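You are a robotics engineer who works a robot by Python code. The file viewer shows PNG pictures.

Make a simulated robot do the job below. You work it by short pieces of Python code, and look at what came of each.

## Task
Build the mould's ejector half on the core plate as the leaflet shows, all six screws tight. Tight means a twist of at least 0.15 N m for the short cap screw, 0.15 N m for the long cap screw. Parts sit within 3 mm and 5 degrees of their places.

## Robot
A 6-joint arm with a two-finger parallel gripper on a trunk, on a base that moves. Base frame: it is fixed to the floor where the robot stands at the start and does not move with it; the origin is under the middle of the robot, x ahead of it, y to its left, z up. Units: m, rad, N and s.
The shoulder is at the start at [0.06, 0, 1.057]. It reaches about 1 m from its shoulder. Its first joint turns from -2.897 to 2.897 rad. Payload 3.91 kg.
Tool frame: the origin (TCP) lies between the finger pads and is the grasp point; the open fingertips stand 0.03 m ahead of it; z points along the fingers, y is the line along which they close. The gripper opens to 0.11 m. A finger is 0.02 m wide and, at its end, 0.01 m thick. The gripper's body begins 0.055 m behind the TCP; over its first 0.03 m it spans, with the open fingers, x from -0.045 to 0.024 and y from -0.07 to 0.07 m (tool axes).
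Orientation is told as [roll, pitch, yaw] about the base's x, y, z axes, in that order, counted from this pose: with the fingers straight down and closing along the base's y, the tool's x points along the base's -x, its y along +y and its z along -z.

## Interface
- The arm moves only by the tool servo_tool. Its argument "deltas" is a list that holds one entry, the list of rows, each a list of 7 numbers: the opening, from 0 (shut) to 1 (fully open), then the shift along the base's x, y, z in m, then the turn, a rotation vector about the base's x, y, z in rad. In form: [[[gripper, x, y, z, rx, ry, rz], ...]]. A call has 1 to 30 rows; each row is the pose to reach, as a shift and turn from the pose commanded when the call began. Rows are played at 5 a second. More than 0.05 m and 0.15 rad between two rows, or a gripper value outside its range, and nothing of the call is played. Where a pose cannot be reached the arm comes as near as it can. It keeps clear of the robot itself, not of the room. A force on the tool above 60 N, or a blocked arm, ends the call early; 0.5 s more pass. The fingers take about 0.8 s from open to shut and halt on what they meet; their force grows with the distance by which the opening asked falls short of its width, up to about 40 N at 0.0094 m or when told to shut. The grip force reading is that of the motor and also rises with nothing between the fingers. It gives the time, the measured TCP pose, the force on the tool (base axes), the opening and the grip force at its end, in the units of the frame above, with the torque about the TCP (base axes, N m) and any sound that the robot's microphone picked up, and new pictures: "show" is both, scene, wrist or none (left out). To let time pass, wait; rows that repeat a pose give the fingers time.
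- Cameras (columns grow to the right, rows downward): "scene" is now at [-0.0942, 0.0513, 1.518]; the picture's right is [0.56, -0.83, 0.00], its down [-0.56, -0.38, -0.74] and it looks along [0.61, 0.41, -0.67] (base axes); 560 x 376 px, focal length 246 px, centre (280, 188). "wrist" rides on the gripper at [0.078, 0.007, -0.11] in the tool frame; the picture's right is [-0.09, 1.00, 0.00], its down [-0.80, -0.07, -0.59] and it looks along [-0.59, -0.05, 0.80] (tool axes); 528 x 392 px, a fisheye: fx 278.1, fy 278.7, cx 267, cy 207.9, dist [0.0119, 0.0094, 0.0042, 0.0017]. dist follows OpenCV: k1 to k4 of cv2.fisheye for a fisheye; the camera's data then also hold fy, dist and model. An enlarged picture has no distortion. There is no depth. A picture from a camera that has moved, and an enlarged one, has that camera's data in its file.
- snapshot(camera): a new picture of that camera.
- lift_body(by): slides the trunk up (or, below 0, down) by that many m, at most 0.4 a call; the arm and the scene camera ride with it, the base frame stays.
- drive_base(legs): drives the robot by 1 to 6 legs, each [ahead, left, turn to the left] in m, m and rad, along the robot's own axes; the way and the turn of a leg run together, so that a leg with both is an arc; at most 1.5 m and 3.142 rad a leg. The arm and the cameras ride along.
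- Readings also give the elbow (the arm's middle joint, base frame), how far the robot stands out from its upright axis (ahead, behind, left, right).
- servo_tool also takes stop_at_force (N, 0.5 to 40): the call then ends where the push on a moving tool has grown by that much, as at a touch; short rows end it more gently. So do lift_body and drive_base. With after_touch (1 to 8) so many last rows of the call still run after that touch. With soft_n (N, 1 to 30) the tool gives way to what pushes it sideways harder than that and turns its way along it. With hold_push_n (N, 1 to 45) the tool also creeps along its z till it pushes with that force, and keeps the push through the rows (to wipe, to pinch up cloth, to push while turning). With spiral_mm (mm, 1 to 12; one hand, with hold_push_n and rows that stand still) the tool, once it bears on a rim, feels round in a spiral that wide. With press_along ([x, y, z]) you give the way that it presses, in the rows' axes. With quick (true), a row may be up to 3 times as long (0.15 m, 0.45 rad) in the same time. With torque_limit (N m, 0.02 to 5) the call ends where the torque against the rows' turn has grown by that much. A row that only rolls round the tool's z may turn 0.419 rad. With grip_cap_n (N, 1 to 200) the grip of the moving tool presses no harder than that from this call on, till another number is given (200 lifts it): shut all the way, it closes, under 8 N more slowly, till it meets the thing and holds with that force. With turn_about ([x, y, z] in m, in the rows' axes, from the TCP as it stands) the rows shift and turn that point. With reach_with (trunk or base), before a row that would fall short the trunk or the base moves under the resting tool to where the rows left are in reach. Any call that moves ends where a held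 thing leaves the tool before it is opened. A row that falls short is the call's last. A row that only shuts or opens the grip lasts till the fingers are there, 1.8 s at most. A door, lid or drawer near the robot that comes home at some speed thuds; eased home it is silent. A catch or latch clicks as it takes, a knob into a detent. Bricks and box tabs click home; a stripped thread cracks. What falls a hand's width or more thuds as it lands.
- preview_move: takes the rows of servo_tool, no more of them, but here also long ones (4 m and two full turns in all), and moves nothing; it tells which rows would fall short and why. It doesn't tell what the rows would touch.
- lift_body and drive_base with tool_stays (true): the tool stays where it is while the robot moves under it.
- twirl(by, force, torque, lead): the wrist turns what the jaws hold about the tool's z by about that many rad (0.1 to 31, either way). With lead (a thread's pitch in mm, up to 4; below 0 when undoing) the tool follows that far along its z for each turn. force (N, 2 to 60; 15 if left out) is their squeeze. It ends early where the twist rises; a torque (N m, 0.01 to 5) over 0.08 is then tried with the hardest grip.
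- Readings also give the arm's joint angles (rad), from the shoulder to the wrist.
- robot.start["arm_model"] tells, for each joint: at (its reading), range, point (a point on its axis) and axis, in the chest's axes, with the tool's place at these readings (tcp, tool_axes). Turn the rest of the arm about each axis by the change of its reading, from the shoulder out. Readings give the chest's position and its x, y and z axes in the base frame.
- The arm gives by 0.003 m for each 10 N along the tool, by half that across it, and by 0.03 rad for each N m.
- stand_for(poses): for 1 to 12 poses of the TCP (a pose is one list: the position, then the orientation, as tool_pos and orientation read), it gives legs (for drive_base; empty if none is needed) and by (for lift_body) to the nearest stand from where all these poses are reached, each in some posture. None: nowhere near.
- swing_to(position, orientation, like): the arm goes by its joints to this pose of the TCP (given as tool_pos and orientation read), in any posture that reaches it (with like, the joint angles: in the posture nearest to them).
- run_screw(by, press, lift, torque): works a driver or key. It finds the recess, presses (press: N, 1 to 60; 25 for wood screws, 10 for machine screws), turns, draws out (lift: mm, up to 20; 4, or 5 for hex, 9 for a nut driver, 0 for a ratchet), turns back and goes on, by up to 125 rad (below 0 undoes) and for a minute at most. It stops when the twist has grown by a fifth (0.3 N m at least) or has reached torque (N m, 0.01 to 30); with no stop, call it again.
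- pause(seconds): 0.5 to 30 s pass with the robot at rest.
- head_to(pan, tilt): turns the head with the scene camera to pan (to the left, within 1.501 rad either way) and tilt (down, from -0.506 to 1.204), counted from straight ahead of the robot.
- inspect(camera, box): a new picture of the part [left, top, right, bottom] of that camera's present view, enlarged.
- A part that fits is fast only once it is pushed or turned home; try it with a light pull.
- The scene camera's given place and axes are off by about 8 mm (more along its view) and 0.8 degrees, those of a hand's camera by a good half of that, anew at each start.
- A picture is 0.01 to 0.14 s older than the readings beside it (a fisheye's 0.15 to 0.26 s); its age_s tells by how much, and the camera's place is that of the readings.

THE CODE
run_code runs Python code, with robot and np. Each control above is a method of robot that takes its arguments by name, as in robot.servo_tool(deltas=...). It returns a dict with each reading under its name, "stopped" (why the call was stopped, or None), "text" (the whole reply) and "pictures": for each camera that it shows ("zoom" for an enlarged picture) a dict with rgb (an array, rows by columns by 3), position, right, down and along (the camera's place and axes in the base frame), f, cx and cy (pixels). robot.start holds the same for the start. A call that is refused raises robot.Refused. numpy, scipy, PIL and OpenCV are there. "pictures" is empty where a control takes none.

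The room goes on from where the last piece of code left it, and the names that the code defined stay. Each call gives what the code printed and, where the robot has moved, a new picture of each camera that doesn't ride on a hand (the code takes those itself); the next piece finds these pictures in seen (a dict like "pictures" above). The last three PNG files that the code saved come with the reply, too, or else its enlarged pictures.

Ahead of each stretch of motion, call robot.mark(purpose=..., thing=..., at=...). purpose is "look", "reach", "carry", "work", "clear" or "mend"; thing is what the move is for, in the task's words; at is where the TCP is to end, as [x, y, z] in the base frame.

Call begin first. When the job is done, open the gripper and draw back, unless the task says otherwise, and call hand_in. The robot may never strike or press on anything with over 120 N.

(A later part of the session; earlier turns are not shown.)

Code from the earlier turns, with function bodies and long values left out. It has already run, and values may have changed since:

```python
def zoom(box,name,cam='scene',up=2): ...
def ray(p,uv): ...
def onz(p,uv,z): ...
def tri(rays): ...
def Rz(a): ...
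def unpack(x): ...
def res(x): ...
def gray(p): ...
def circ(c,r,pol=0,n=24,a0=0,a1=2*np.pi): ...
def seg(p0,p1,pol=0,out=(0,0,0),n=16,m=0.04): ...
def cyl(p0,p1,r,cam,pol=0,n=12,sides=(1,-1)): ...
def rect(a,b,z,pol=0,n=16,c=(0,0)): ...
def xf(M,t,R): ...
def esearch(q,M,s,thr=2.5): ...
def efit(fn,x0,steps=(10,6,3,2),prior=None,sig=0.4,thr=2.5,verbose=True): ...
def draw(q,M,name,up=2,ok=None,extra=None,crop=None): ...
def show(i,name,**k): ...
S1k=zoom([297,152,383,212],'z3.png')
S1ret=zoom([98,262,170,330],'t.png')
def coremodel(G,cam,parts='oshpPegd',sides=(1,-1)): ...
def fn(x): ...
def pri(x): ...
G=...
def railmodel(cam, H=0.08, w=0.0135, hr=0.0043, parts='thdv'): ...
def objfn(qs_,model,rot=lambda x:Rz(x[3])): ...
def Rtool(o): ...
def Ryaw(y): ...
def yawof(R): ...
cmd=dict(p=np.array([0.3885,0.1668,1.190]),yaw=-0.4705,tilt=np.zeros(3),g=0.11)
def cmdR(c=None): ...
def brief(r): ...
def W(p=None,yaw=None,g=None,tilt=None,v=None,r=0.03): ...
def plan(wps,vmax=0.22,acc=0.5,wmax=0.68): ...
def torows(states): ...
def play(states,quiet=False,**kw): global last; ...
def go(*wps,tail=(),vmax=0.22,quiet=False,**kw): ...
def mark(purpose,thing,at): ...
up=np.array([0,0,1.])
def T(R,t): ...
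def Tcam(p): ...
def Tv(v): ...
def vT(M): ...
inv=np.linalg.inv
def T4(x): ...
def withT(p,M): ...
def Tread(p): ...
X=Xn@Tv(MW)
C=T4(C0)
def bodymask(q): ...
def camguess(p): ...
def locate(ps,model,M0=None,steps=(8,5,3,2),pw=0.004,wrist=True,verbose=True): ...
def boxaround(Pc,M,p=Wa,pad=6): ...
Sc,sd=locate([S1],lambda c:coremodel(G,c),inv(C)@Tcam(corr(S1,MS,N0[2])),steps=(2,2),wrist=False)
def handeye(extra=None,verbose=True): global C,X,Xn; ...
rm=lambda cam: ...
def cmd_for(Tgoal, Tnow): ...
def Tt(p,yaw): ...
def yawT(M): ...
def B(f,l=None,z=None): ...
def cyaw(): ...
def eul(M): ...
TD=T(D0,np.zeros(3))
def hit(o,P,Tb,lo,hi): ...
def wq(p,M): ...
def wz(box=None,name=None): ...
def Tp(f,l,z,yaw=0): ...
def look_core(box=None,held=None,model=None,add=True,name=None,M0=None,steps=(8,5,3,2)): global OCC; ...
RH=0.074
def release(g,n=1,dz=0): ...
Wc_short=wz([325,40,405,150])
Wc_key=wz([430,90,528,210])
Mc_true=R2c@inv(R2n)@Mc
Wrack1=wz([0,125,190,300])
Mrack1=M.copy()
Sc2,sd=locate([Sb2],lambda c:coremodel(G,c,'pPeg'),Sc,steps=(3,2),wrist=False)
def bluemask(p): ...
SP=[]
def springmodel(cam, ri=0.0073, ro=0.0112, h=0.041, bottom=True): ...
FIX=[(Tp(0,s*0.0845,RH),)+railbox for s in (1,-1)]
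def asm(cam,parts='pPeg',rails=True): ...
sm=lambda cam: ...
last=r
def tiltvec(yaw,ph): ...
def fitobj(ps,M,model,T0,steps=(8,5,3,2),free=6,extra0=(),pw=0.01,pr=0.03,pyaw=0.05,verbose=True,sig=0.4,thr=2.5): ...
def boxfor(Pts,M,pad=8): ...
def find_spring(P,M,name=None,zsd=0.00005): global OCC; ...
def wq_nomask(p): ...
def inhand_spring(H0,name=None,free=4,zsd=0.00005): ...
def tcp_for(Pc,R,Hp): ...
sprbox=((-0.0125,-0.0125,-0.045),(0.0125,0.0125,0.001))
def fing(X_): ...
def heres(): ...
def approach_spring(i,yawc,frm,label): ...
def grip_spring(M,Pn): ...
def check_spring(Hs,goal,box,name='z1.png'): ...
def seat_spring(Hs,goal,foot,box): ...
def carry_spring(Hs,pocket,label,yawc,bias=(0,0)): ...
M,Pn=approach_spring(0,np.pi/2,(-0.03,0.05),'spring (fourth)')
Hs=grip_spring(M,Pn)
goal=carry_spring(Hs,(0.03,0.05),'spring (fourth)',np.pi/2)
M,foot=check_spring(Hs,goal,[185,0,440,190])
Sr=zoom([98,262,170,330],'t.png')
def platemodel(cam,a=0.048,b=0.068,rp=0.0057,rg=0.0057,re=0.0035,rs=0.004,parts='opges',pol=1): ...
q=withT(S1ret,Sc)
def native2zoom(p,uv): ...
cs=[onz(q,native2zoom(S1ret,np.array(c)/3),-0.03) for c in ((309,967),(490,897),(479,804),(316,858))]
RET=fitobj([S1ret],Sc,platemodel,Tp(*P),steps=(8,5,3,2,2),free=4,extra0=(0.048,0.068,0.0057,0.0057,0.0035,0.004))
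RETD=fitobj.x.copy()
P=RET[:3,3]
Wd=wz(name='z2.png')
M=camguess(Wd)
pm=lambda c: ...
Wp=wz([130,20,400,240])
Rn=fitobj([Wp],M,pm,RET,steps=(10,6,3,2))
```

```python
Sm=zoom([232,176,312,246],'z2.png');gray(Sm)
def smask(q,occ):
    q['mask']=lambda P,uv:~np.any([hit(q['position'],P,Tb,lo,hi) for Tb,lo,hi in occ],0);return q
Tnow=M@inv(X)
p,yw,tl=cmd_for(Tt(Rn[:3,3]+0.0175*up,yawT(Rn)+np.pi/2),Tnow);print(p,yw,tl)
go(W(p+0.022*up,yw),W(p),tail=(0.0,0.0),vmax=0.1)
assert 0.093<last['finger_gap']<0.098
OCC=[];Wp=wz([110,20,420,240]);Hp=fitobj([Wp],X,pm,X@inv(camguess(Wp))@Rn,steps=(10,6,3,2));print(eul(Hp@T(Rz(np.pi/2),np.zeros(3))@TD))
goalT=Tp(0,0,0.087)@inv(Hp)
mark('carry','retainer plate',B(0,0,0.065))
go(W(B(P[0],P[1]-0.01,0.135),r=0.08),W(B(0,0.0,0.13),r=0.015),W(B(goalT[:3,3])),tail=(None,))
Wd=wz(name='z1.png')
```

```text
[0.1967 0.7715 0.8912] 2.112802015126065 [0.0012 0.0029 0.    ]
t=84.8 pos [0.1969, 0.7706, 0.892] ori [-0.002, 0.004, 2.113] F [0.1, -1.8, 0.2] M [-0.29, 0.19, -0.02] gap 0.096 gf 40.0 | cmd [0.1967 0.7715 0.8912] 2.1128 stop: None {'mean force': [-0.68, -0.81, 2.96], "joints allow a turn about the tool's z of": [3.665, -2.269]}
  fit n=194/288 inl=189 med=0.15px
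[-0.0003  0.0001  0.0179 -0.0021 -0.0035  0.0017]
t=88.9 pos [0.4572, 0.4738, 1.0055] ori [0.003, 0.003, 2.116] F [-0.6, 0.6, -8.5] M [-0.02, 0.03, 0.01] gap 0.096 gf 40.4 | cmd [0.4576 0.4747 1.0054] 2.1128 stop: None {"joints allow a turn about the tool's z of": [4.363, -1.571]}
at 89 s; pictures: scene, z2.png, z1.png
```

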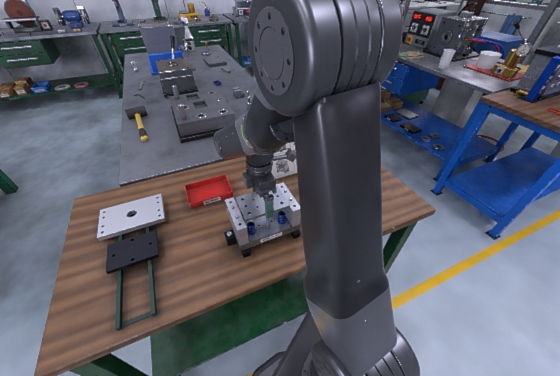

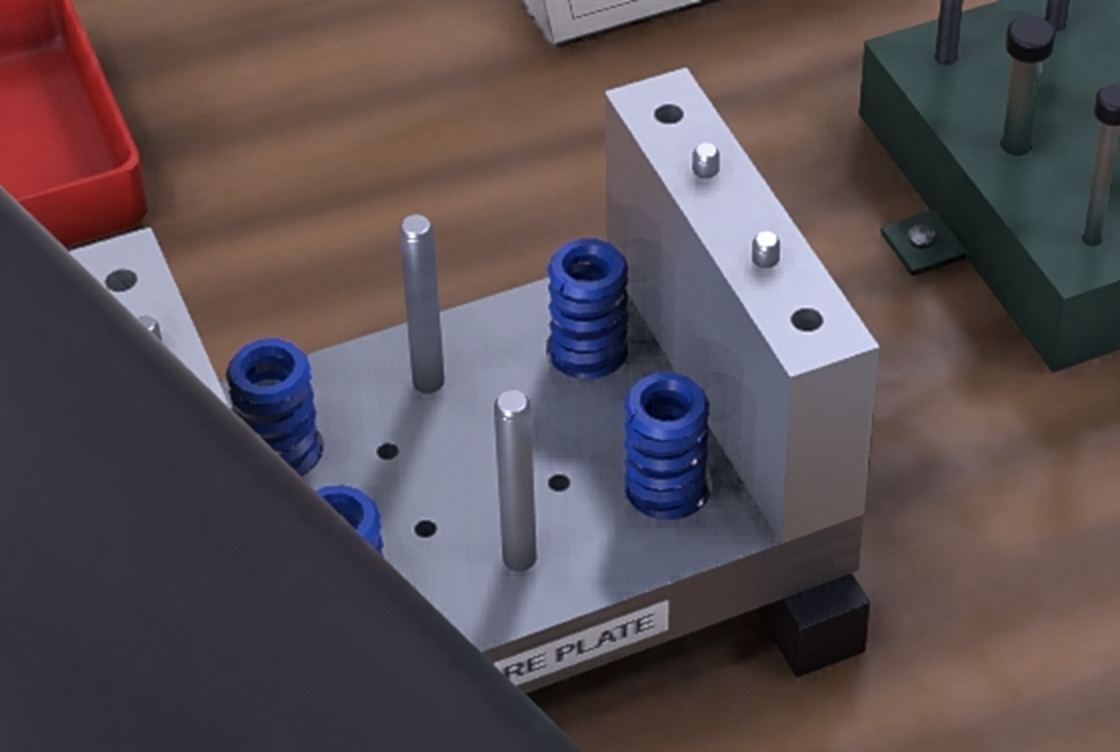

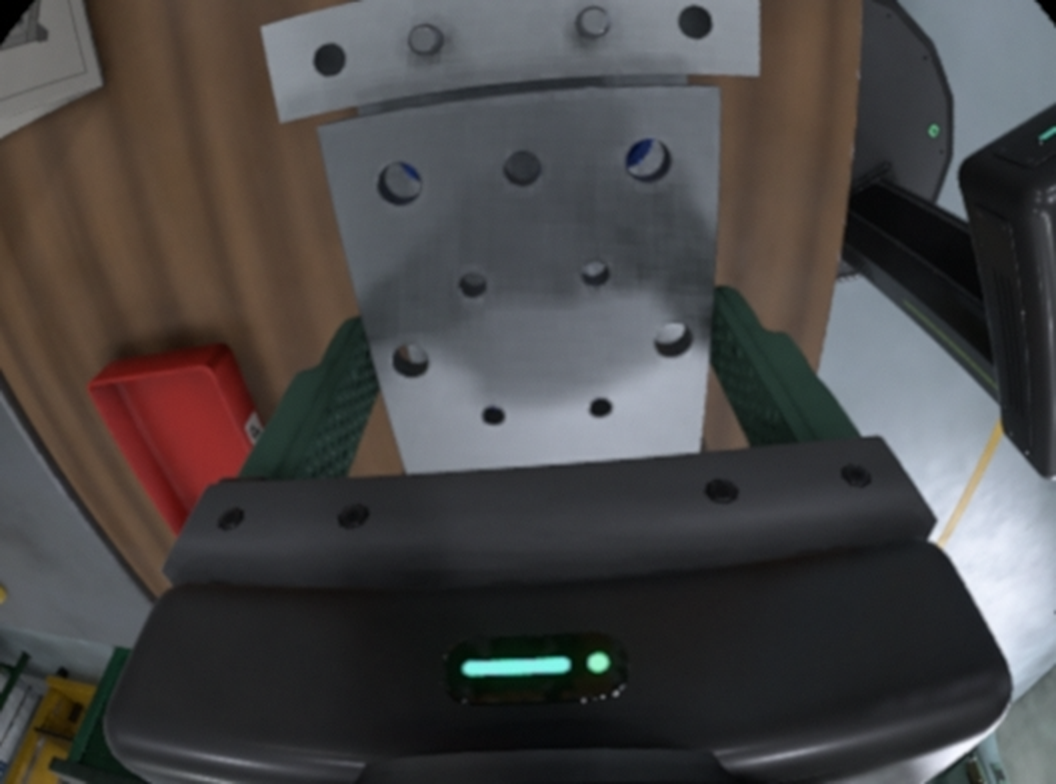

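```python
def corerail(cam,RR=None):
    o=[coremodel(G,cam,'eg'),seg((-0.063,-0.07,0),(-0.063,0.02,0),0,(-1,0,0),20),seg((0.063,-0.03,0),(0.063,0.03,0),0,(1,0,0),10)]
    return np.vstack(o)
def fnS(x):
    M_=Sc2@Tv(x[:6]);q=withT(Sm,M_);R_=Tp(x[6],-0.0845+x[7],RH,x[8]);smask(q,FIX[2:])
    return [(q,np.vstack([corerail(M_[:3,3]),xf(rm((inv(R_)@M_)[:3,3]),R_[:3,3],R_[:3,:3])]))]
x=efit(fnS,np.zeros(9),steps=(6,3,2),prior=lambda x:np.r_[x[:3]/0.001,x[3:6]/0.003]);print('right rail offset',x[6:],efit.sd[6:])
RR=Tp(x[6],-0.0845+x[7],RH,x[8]);RL=Tp(-0.0003,0.0844,RH,0.0007)
def railsmodel(cam,which=(0,1),parts='thd'):
    o=[]
    for i in which:
        R_=(RR,RL)[i];o.append(xf(railmodel((inv(R_)@np.r_[cam,1])[:3],H=0.07,w=0.01355,hr=0.00445,parts=parts),R_[:3,3],R_[:3,:3]))
    return np.vstack(o)
platebox=((-0.049,-0.069,-0.009),(0.049,0.069,0.0005))
OCC=[];Wp=wz([140,30,385,240]);Hp=fitobj([Wp],X,pm,Hp,steps=(4,3,2));print(eul(Hp@T(Rz(np.pi/2),np.zeros(3))@TD))
FIX0=list(FIX);FIX=[]
M,Tnow=look_core([[120,0,260,75],[255,0,395,60]],(Hp,platebox),model=lambda c:railsmodel(c,(0,)),name='z1.png',steps=(10,6,3,2),add=False);print(efit.sd)
print('plate',eul(Tnow@Hp))
Sm2=zoom([218,176,308,256],'z2.png');gray(Sm2)
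def scene_rel(p,objmodel,T0,extra=None,occ=(),name=None):
    def fn(x):
        M_=Sc2@Tv(x[:6]);q=withT(p,M_);P_=T0@Tv(x[6:12])
        if occ: smask(q,occ)
        ms_=[railsmodel(M_[:3,3],parts='thv'),seg((-0.063,-0.07,0),(-0.063,0.07,0),0,(-1,0,0),20),xf(objmodel((inv(P_)@M_)[:3,3]),P_[:3,3],P_[:3,:3])]
        if extra:ms_.append(extra(M_[:3,3]))
        return [(q,np.vstack(ms_))]
    x=efit(fn,np.zeros(12),steps=(6,3,2),prior=lambda x:np.r_[x[:3]/0.001,x[3:6]/0.003,x[6:8]/0.003,x[8]/0.0004,x[9:12]/0.005])
    if name:show(0,name)
    return T0@Tv(x[6:12])
print('plate by scene',eul(scene_rel(Sm2,pm,Tnow@Hp,name='z2.png')))
```

```text
fit n=284/306 inl=279 med=0.09px
right rail offset [-0.0016  0.0009 -0.0005] [0.0001 0.0001 0.001 ]
  fit n=182/288 inl=148 med=0.34px
[-0.0003  0.0001  0.0179 -0.0042 -0.0104  0.0019]
  fit n=128/264 inl=128 med=0.24px
  tool in core [-0.0017  0.0001  0.1059  0.0021  0.0013  1.5728] sd 0.00026 vs readings [-0.0009 -0.0006  0.0001]
[0.0002 0.0003 0.0002 0.0023 0.0008 0.0007]
plate [-0.0018  0.0004  0.088   0.0091  0.0063  0.0001]
  fit n=475/628 inl=445 med=0.21px
plate by scene [-0.0017  0.0007  0.0876  0.0067  0.0065 -0.0051]
at 89 s; pictures: z1.png, z2.png
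```

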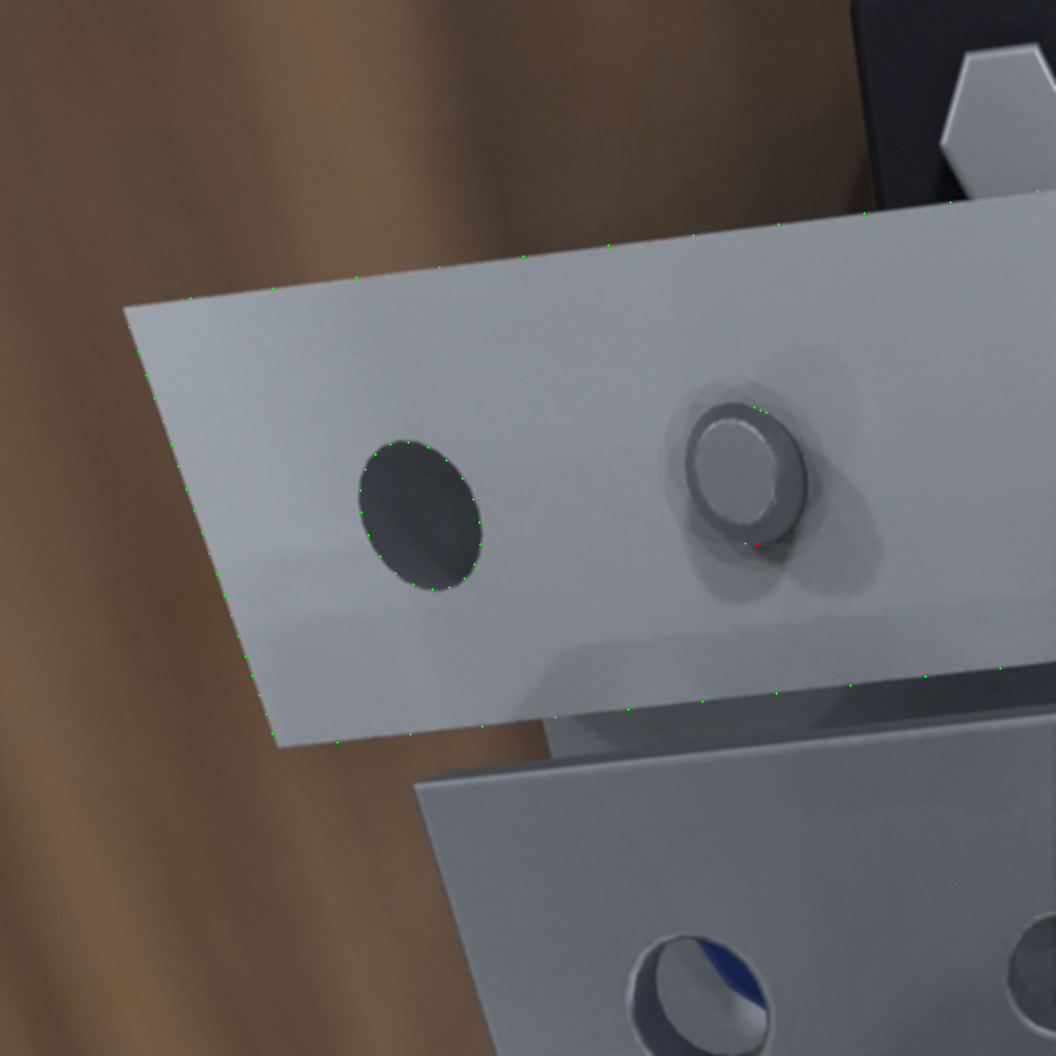

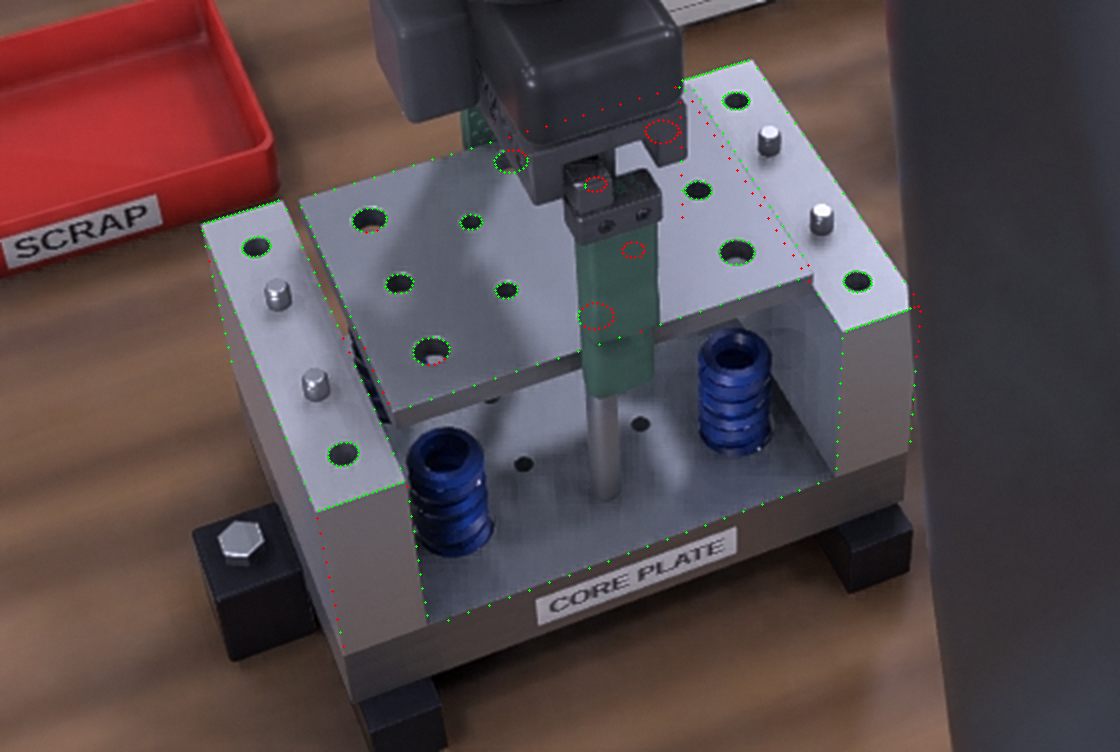

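```python
RH=0.072;railbox=((-0.0645,-0.015,-0.073),(0.0645,0.015,0.0005))
FIX=FIX0;x=efit(fnS,np.zeros(9),steps=(6,3,2),prior=lambda x:np.r_[x[:3]/0.001,x[3:6]/0.003]);print('right rail offset',x[6:],efit.sd[6:])
RR=Tp(x[6],-0.0845+x[7],RH,x[8]);RL=Tp(-0.0002,0.0844,RH,0.0005);FIX=[]
M,Tnow=look_core([[120,0,260,75],[255,0,395,60]],(Hp,platebox),model=lambda c:railsmodel(c,(0,)),steps=(10,6,3,2),add=False)
print('plate',eul(Tnow@Hp))
print('plate by scene',eul(scene_rel(Sm2,pm,Tnow@Hp)))
wz([190,160,225,200],'z1.png');wz([318,150,356,190],'z2.png')
```

```text
fit n=284/306 inl=279 med=0.12px
right rail offset [0.     0.0002 0.0002] [0.0001 0.0001 0.001 ]
  fit n=128/264 inl=128 med=0.25px
  tool in core [-0.0001 -0.0006  0.1038  0.0021  0.0016  1.5735] sd 0.00027 vs readings [ 0.0008 -0.0013 -0.0019]
plate [-0.0002 -0.0003  0.0859  0.0087  0.0063  0.0008]
  fit n=476/628 inl=455 med=0.16px
plate by scene [-0.0009  0.0007  0.0858  0.0003  0.0062 -0.0024]
at 89 s; pictures: z1.png, z2.png
```

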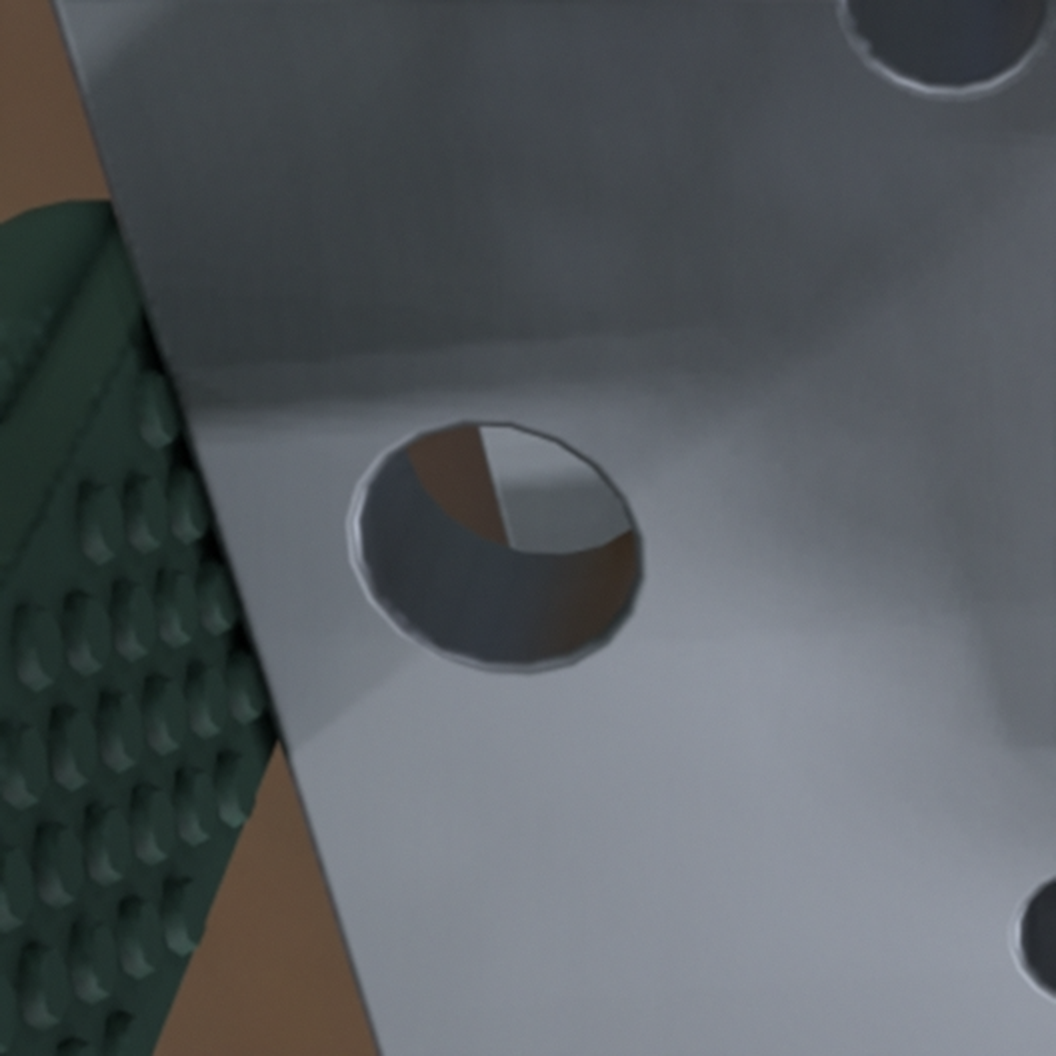

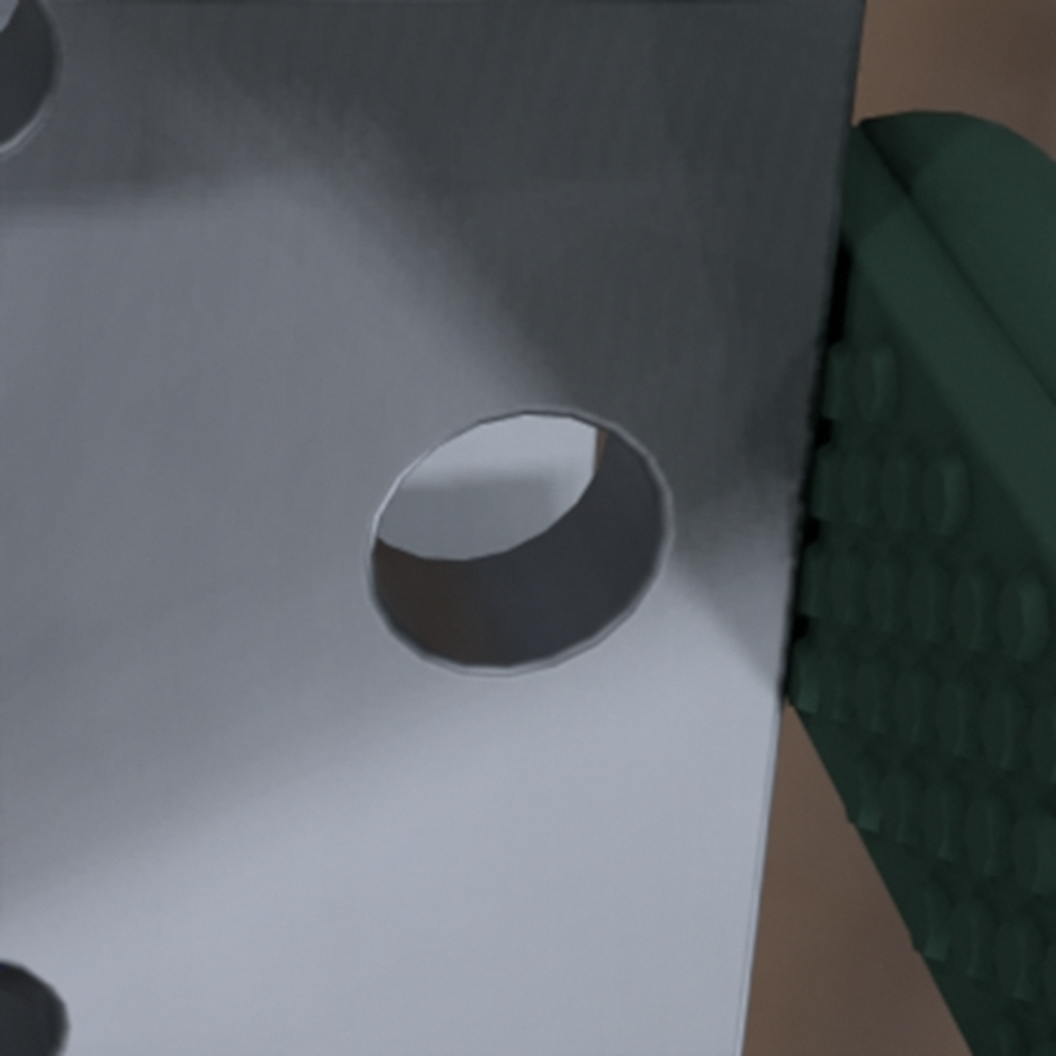

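```python
Rc=C[:3,:3];tl=cmd['tilt']+Rc@np.array([-0.003,-0.005,0]);p=cmd['p']+Rc@np.array([0.0003,0,0])
r=go(W(p-0.006*up,tilt=tl,r=0),W(p-0.0425*up),vmax=0.024,stop_at_force=9,tail=(None,))
Wd=wz(name='z1.png')
OCC=[];Wp=wz([140,30,385,240]);Hp2=fitobj([Wp],X,pm,Hp,steps=(4,3,2));print(eul(Hp2@T(Rz(np.pi/2),np.zeros(3))@TD))
Sm2=zoom([218,176,308,256],'z2.png')
print(inv(C)@np.r_[r['tool_pos'],1])
```

```text
STOPPED clock: 91.5
tool_pos: [0.4571, 0.475, 0.9676]
orientation: [-0.005, 0.009, 2.116]
contact_force: [0.6, -2.3, -8.6]
moment: [-0.02, -0.03, 0.0]
finger_gap: 0.096
finger_force: 40.4
joint angles: [-1.15, 0.59, 0.0, 1.674, -0.01, 0.871, -1.429]
elbow: [0.2233, 0.3695, 1.4417]
joints allow a turn about the tool's z of: [4.363, -1.571]
trunk travel left (down, up): [-0.472, 0.068]
robot x, y, heading: [0.0175, 0.2721, -0.472]
stands out: [0.39, 0.28, 0.463, 0.28]
chest position: [0.0176, 0.2728, 1.0555]
chest axes: [[0.8919, -0.4522, -0.0008], [0.4522, 0.8919, -0.0017], [0.0014, 0.0012, 1.0]]
head pan, tilt: [0.593, 0.735]
stopped in row 11: the force on the tool changed by as much as was asked; the commanded pose now lies on the row's line, as far along as the tool got
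t=91.5 pos [0.4571, 0.475, 0.9676] ori [-0.005, 0.009, 2.116] F [0.6, -2.3, -8.6] M [-0.02, -0.03, 0.0] gap 0.096 gf 40.4 | cmd [0.4571 0.475  0.9676] 2.116 stop: stopped in row 11: the force on the tool changed by as much as was asked; the commanded pose now lies on the row's line, as far along as the tool got {"joints allow a turn about the tool's z of": [4.363, -1.571], 'stopped in row 11': "the force on the tool changed by as much as was asked; the commanded pose now lies on the row's line, as far along as the tool got"}
  fit n=173/288 inl=136 med=0.41px
[-0.0006 -0.      0.0184 -0.0044 -0.0124  0.0009]
[-0.0002  0.0003  0.0671  1.    ]
at 92 s; pictures: scene, z1.png, z2.png
```

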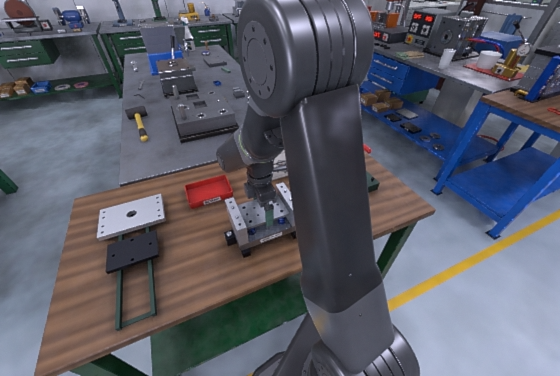

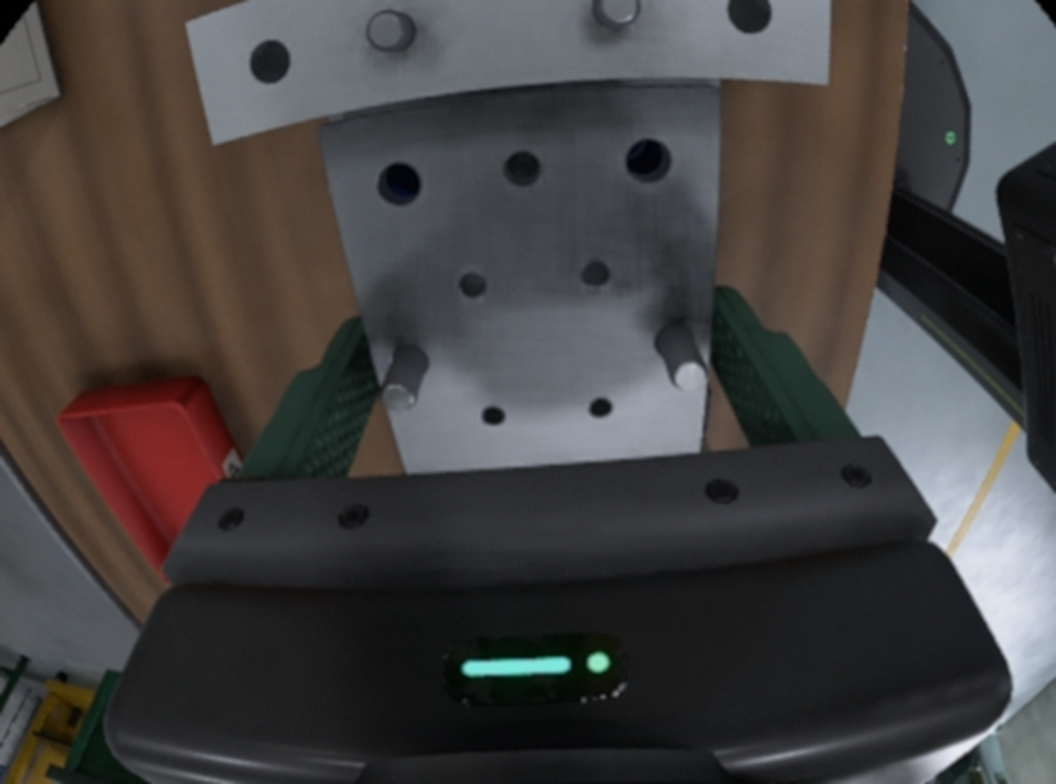

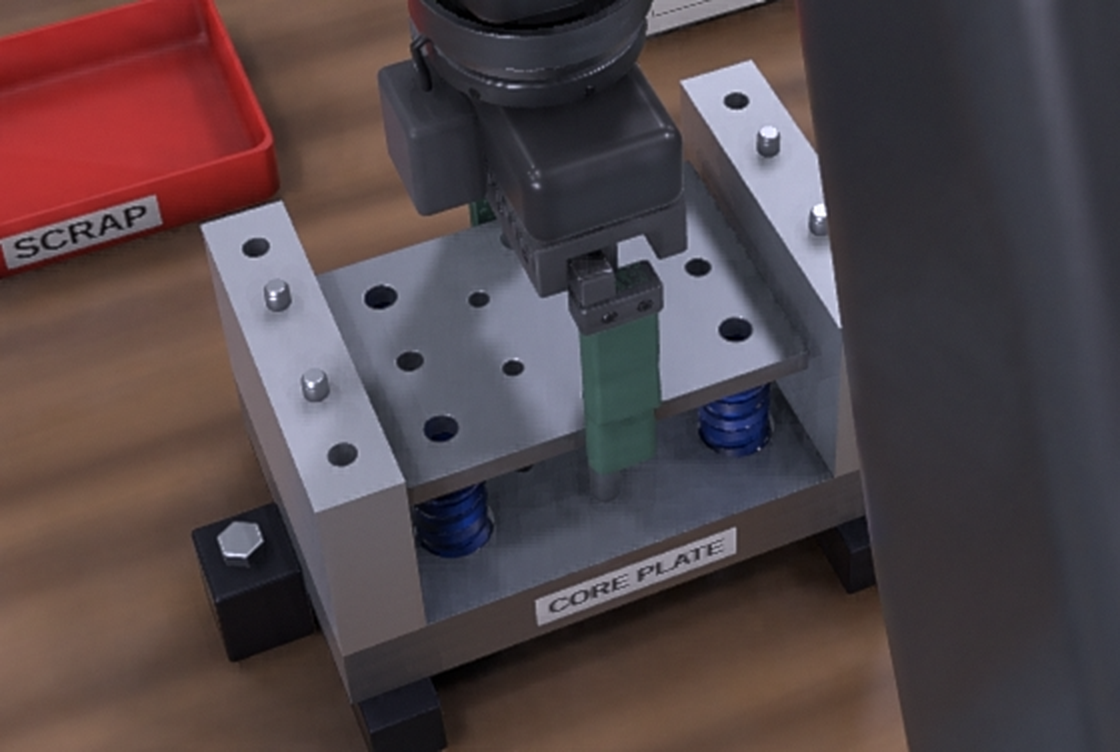

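```python
r=go(W(cmd['p']-0.004*up),vmax=0.012,tail=(None,))
M,Tnow=look_core([[85,0,260,80],[255,0,425,60]],(Hp,platebox),model=lambda c:railsmodel(c,(0,)),steps=(10,6,3,2),add=False)
print('plate',eul(Tnow@Hp))
# rack from earlier pictures: scene S1k and wrist Wrack1
draw(Wrack1,None,'z1.png');draw(Wc_short,None,'z2.png');draw(Wc_key,None,'z3.png')
```

```text
t=92.2 pos [0.4576, 0.4748, 0.9654] ori [-0.002, 0.008, 2.116] F [1.0, 0.3, -2.1] M [-0.29, -0.09, -0.1] gap 0.096 gf 39.6 | cmd [0.4571 0.475  0.9636] 2.116 stop: None {"joints allow a turn about the tool's z of": [4.363, -1.571]}
  fit n=128/264 inl=126 med=0.22px
  tool in core [-0.0002 -0.0001  0.0645 -0.0019  0.0074  1.5739] sd 0.00014 vs readings [-0.0004 -0.0006 -0.0012]
plate [-0.0002  0.0001  0.0466  0.0029  0.0023  0.0012]
at 92 s; pictures: scene, z1.png, z2.png, z3.png
```

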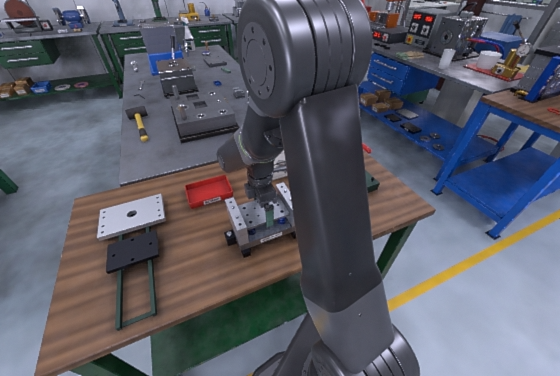

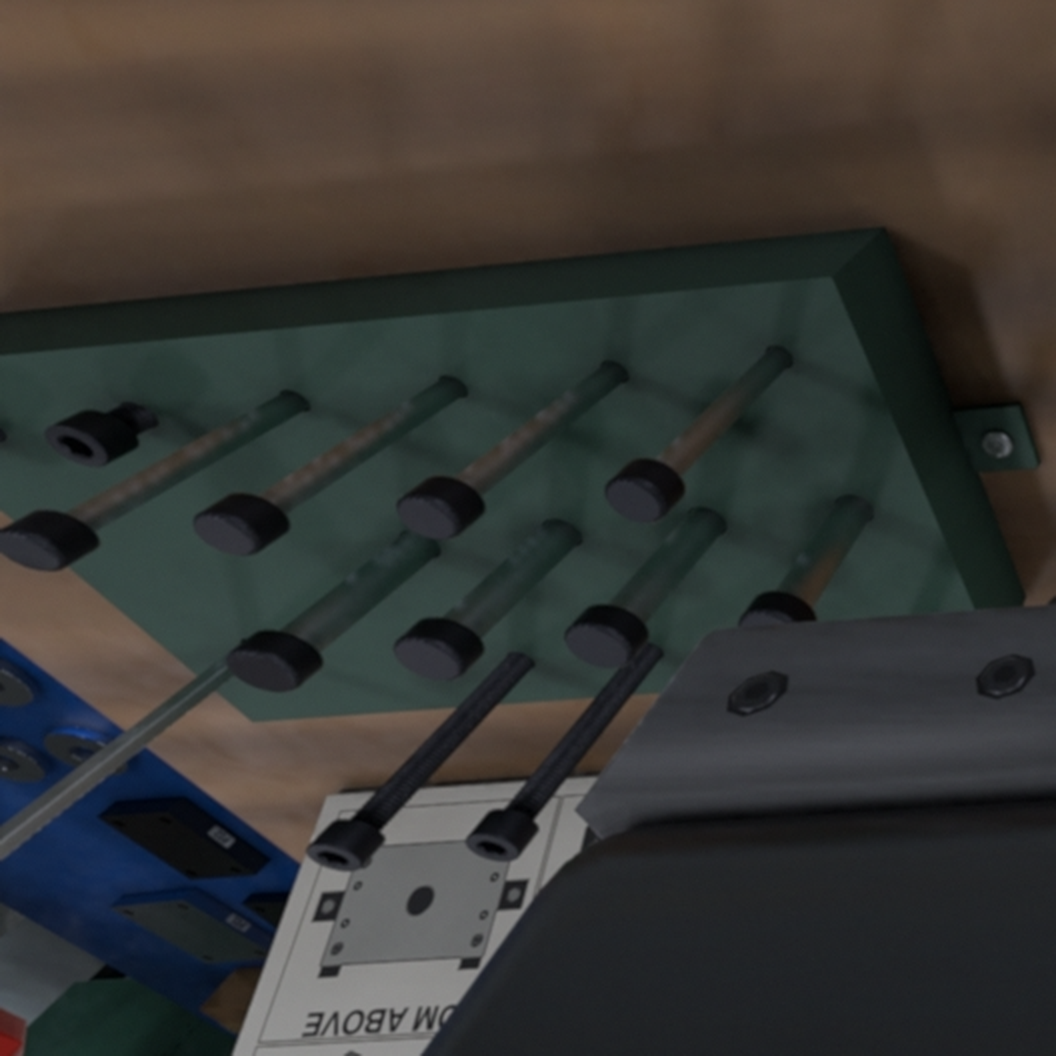

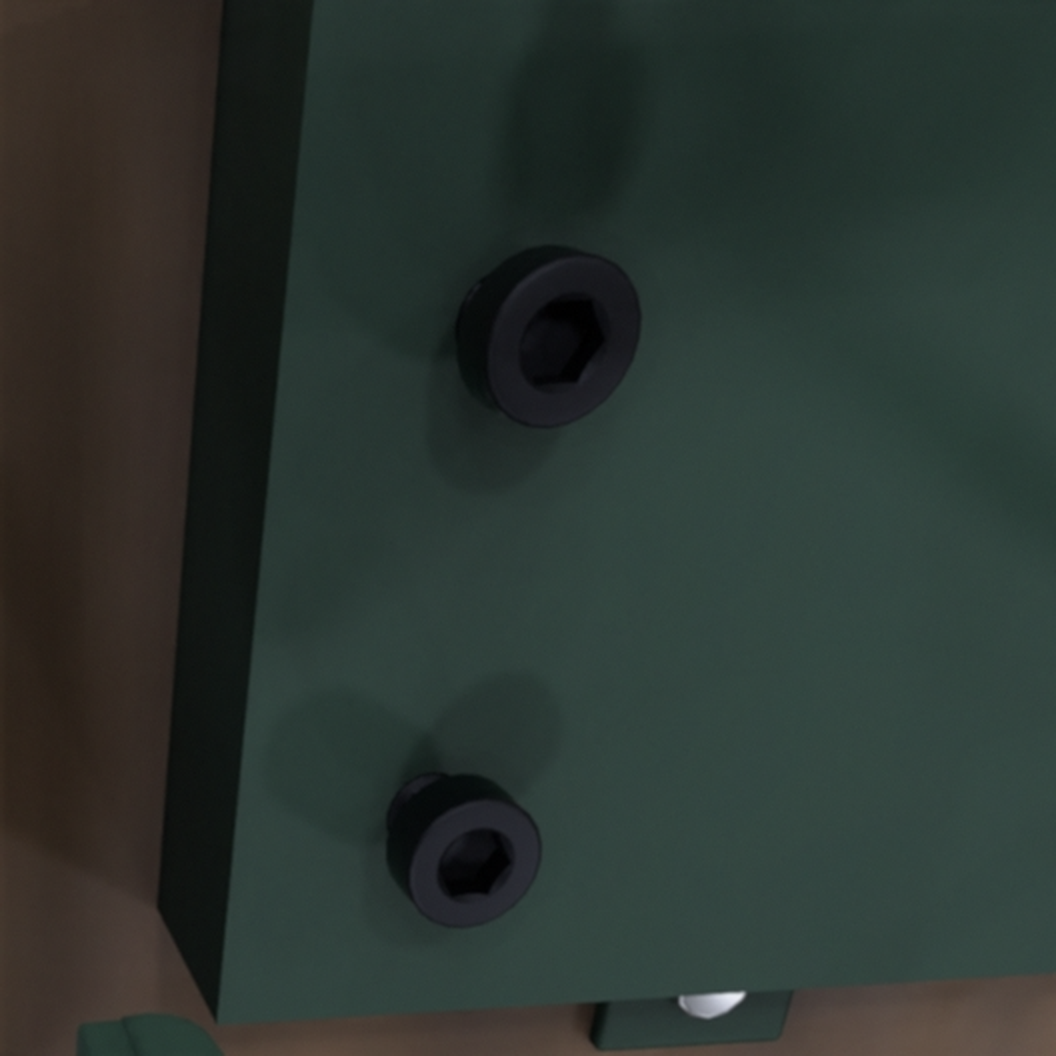

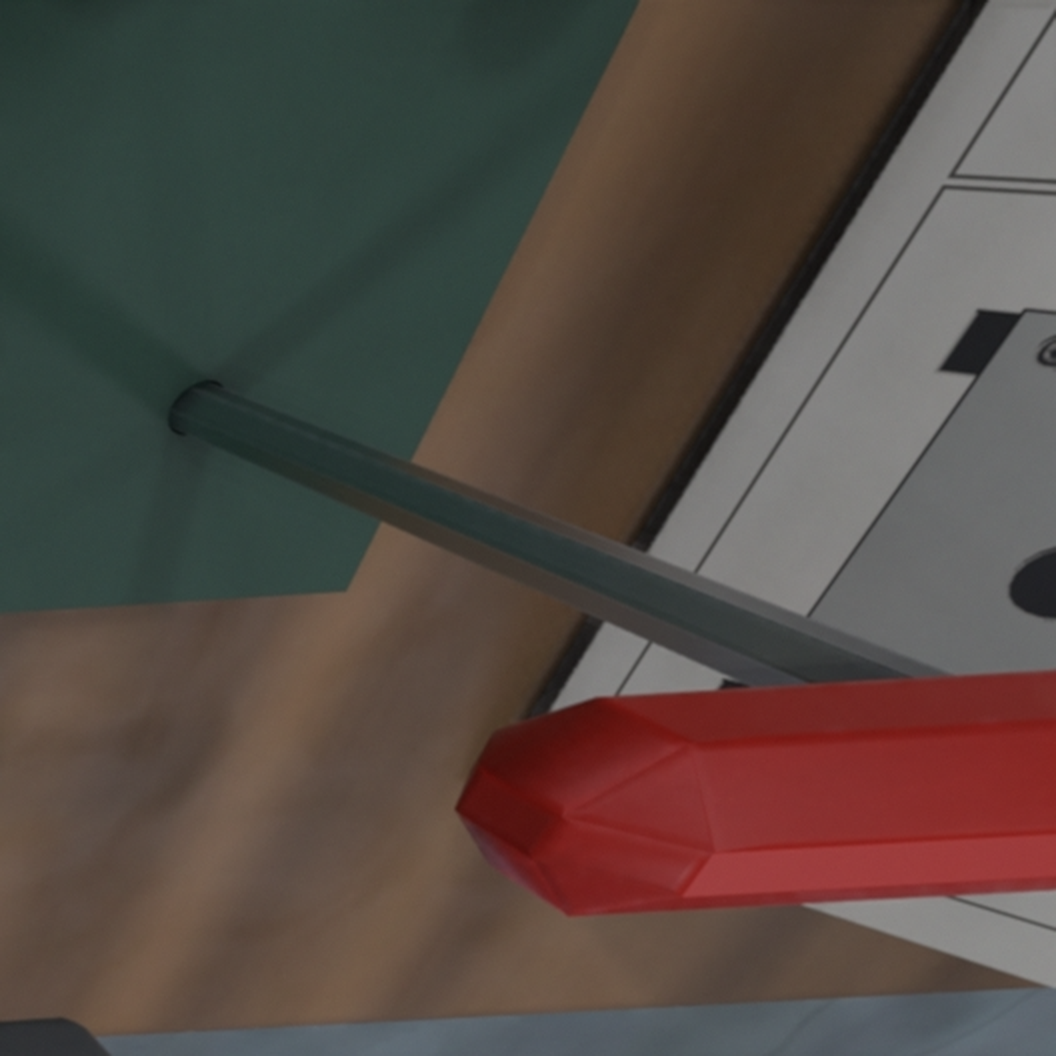

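```python
qa=withT(S1k,Sc);qb=withT(Wrack1,Mrack1);qc=withT(Wc_short,Mc_true);qk=withT(Wc_key,Mc_true)
Apx=dict(E1=(345,414),E2=(486,368),E3=(623,324),E4=(754,283),R1=(247,336),R2=(383,295),R3=(514,255),R4=(643,215),L1=(168,180),L2=(301,141),L3=(431,103),L4=(558,67),S1=(844,366),S2=(965,326),hE1=(320,581),hE2=(455,536),hE3=(586,491),hE4=(712,447),hR1=(232,471),hL1=(151,370),hK=(764,215),cFL=(289,648),cFR=(1054,386),cBL=(55,350))
Bpx=dict(E1=(638,497),E2=(433,513),E3=(232,530),E4=(38,547),R2=(598,642),R3=(430,656),R4=(266,666),L3=(496,845),L4=(337,855),S1=(80,442),hE1=(779,356),hE2=(612,372),hE3=(451,386),hE4=(292,402),hR1=(853,508),cFL=(833,277))
RK={}
for k in Bpx:
    RK[k],e=tri([ray(qa,np.array(Apx[k])/2),ray(qb,np.array(Bpx[k])/2)]);print(k,RK[k],round(e[0],4))
for k,q_,uv in (('S1',qc,(564,340)),('S2',qc,(475,862)),('cFR',qc,(218,1023)),('hK',qk,(196,408))):
    RK[k],e=tri([ray(qa,np.array(Apx[k])/2),ray(q_,np.array(uv)/2)]);print(k,RK[k],round(e[0],4))
for k,z in (('R1',RK['R2'][2]),('L1',RK['L3'][2]),('L2',RK['L3'][2]),('hL1',RK['hE1'][2]),('cBL',RK['hE1'][2])):
    RK[k]=onz(qa,np.array(Apx[k])/2,z);print(k,RK[k])
def pinmodel(cam,R,h,r,L,top=True,shaft=(0.004,1.0)):
    # origin: middle of the head's top; R,h head; r shaft radius; L length of shaft shown
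    a=np.arctan2(cam[1],cam[0])
    o=[cyl((0,0,-0.001),(0,0,-h+0.0005),R,cam,1,4),circ((0,0,-0.0004),R-0.0002,1,12,a+np.pi-1.2,a+np.pi+1.2),circ((0,0,-h),R,0,10,a-1.3,a+1.3)]
    if L>0:o.append(cyl((0,0,-h-0.014),(0,0,-h-L),r,cam,0,10))
    return np.vstack(o)
for k,x0 in (('R3',(0.008,0.008,0.0045)),('E2',(0.006,0.007,0.0027)),('L4',(0.0065,0.008,0.004))):
    x=efit(objfn([qa,qb],lambda cam,x:pinmodel(cam,x[3],x[4],x[5],0.035),rot=lambda x:np.eye(3)),np.r_[RK[k],x0],steps=(4,3,2));print(k,x)
show(0,'z1.png')
```

```text
E1 [ 0.0189 -0.2262  0.0487] 0.0001
E2 [ 0.0194 -0.2715  0.048 ] 0.0004
E3 [ 0.0198 -0.3171  0.0476] 0.0004
E4 [ 0.02   -0.3618  0.0473] 0.0002
R2 [ 0.0674 -0.27    0.0381] 0.0004
R3 [ 0.0683 -0.3152  0.0373] 0.0002
R4 [ 0.0693 -0.3615  0.0359] 0.0005
L3 [ 0.1199 -0.3168  0.0568] 0.0002
L4 [ 0.1195 -0.3616  0.0571] 0.0002
S1 [ 0.0189 -0.4051  0.0011] 0.0004
hE1 [ 0.0197 -0.2274 -0.0159] 0.0004
hE2 [ 0.0194 -0.2723 -0.0152] 0.0007
hE3 [ 0.0192 -0.317  -0.0149] 0.0005
hE4 [ 0.0193 -0.3616 -0.0143] 0.0005
hR1 [ 0.0684 -0.2265 -0.0142] 0.0004
cFL [ 0.0002 -0.2052 -0.0158] 0.0002
S1 [ 0.0208 -0.4073 -0.0008] 0.0001
S2 [ 0.0209 -0.4527 -0.0012] 0.0002
cFR [ 0.0011 -0.4757 -0.0178] 0.0003
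hK [ 0.1058 -0.4456 -0.0167] 0.0006
R1 [ 0.0683 -0.2256  0.0381]
L1 [ 0.1198 -0.2271  0.0568]
L2 [ 0.12   -0.2718  0.0568]
hL1 [ 0.119  -0.2271 -0.0159]
cBL [ 0.1394 -0.2047 -0.0159]
  fit n=75/100 inl=71 med=0.15px
R3 [ 0.0698 -0.3172  0.0371  0.0078  0.0079  0.0049]
  fit n=78/100 inl=77 med=0.17px
E2 [ 0.0199 -0.2723  0.0489  0.0058  0.0077  0.003 ]
  fit n=95/100 inl=89 med=0.20px
L4 [ 0.1194 -0.3618  0.0582  0.0063  0.0082  0.0038]
at 92 s; pictures: z1.png
```

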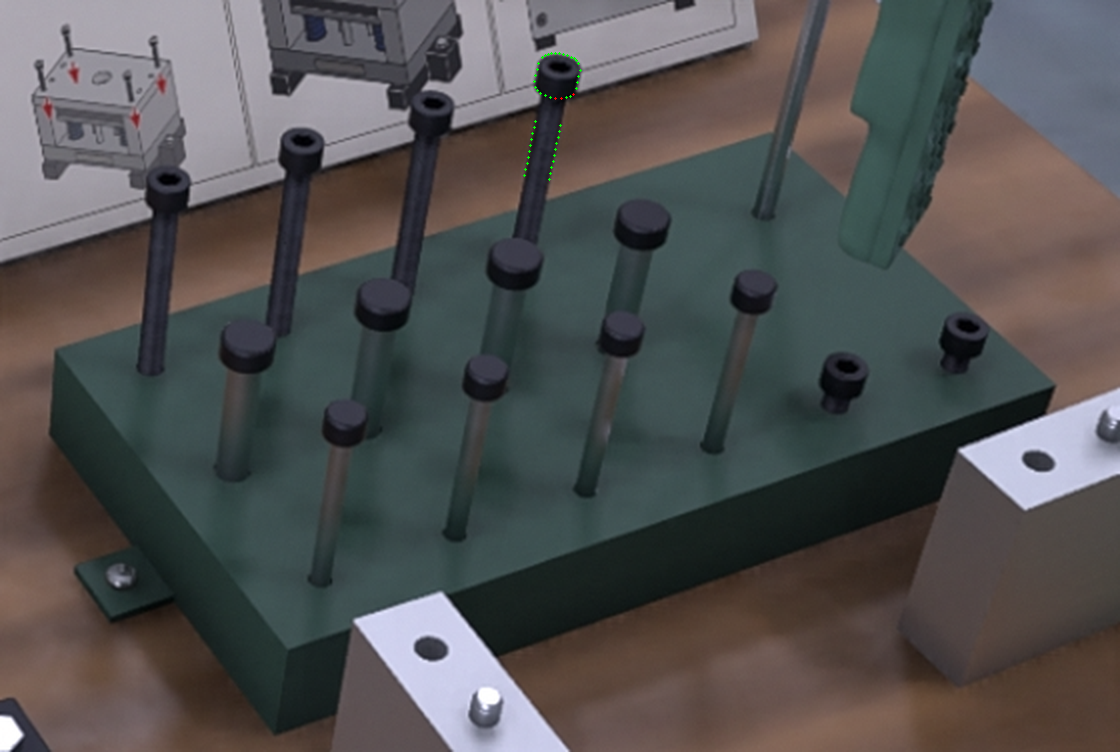

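```python
LC=[-0.227,-0.272,-0.317,-0.362,-0.407,-0.452]
PIN=dict(R=dict(f=0.070,z=0.0371,R=0.0079,h=0.008,r=0.0048,L=0.075),E=dict(f=0.020,z=0.0489,R=0.0059,h=0.008,r=0.003,L=0.087),
         L=dict(f=0.120,z=0.058,R=0.0064,h=0.008,r=0.0039,L=0.096),S=dict(f=0.020,z=-0.001,R=0.0064,h=0.008,r=0.0039,L=0.025))
mark('clear','retainer plate',B(0,0,0.135));release(0.11,dz=0.0005)
P=np.array([0.070,LC[0],0.0371]);mark('reach','return pin (first)',B(P)+0.021*up)
go(W(B(0,0,0.14),cyaw()+np.pi/2,tilt=np.zeros(3),r=0.022),W(B(P[0],P[1]+0.01,0.135),g=0.032,r=0.03),W(B(P)+0.048*up),tail=(None,))
Wd=wz(name='z1.png');Sm2=zoom([218,176,308,256],'z2.png')
```

```text
t=96.9 pos [0.6347, 0.3174, 0.9868] ori [-0.002, 0.003, 2.118] F [-0.5, 0.5, -0.5] M [0.04, 0.01, 0.02] gap 0.0318 gf 0.0 | cmd [0.6347 0.3168 0.9856] 2.1145 stop: None {"joints allow a turn about the tool's z of": [4.887, -1.047]}
at 97 s; pictures: scene, z1.png, z2.png
```

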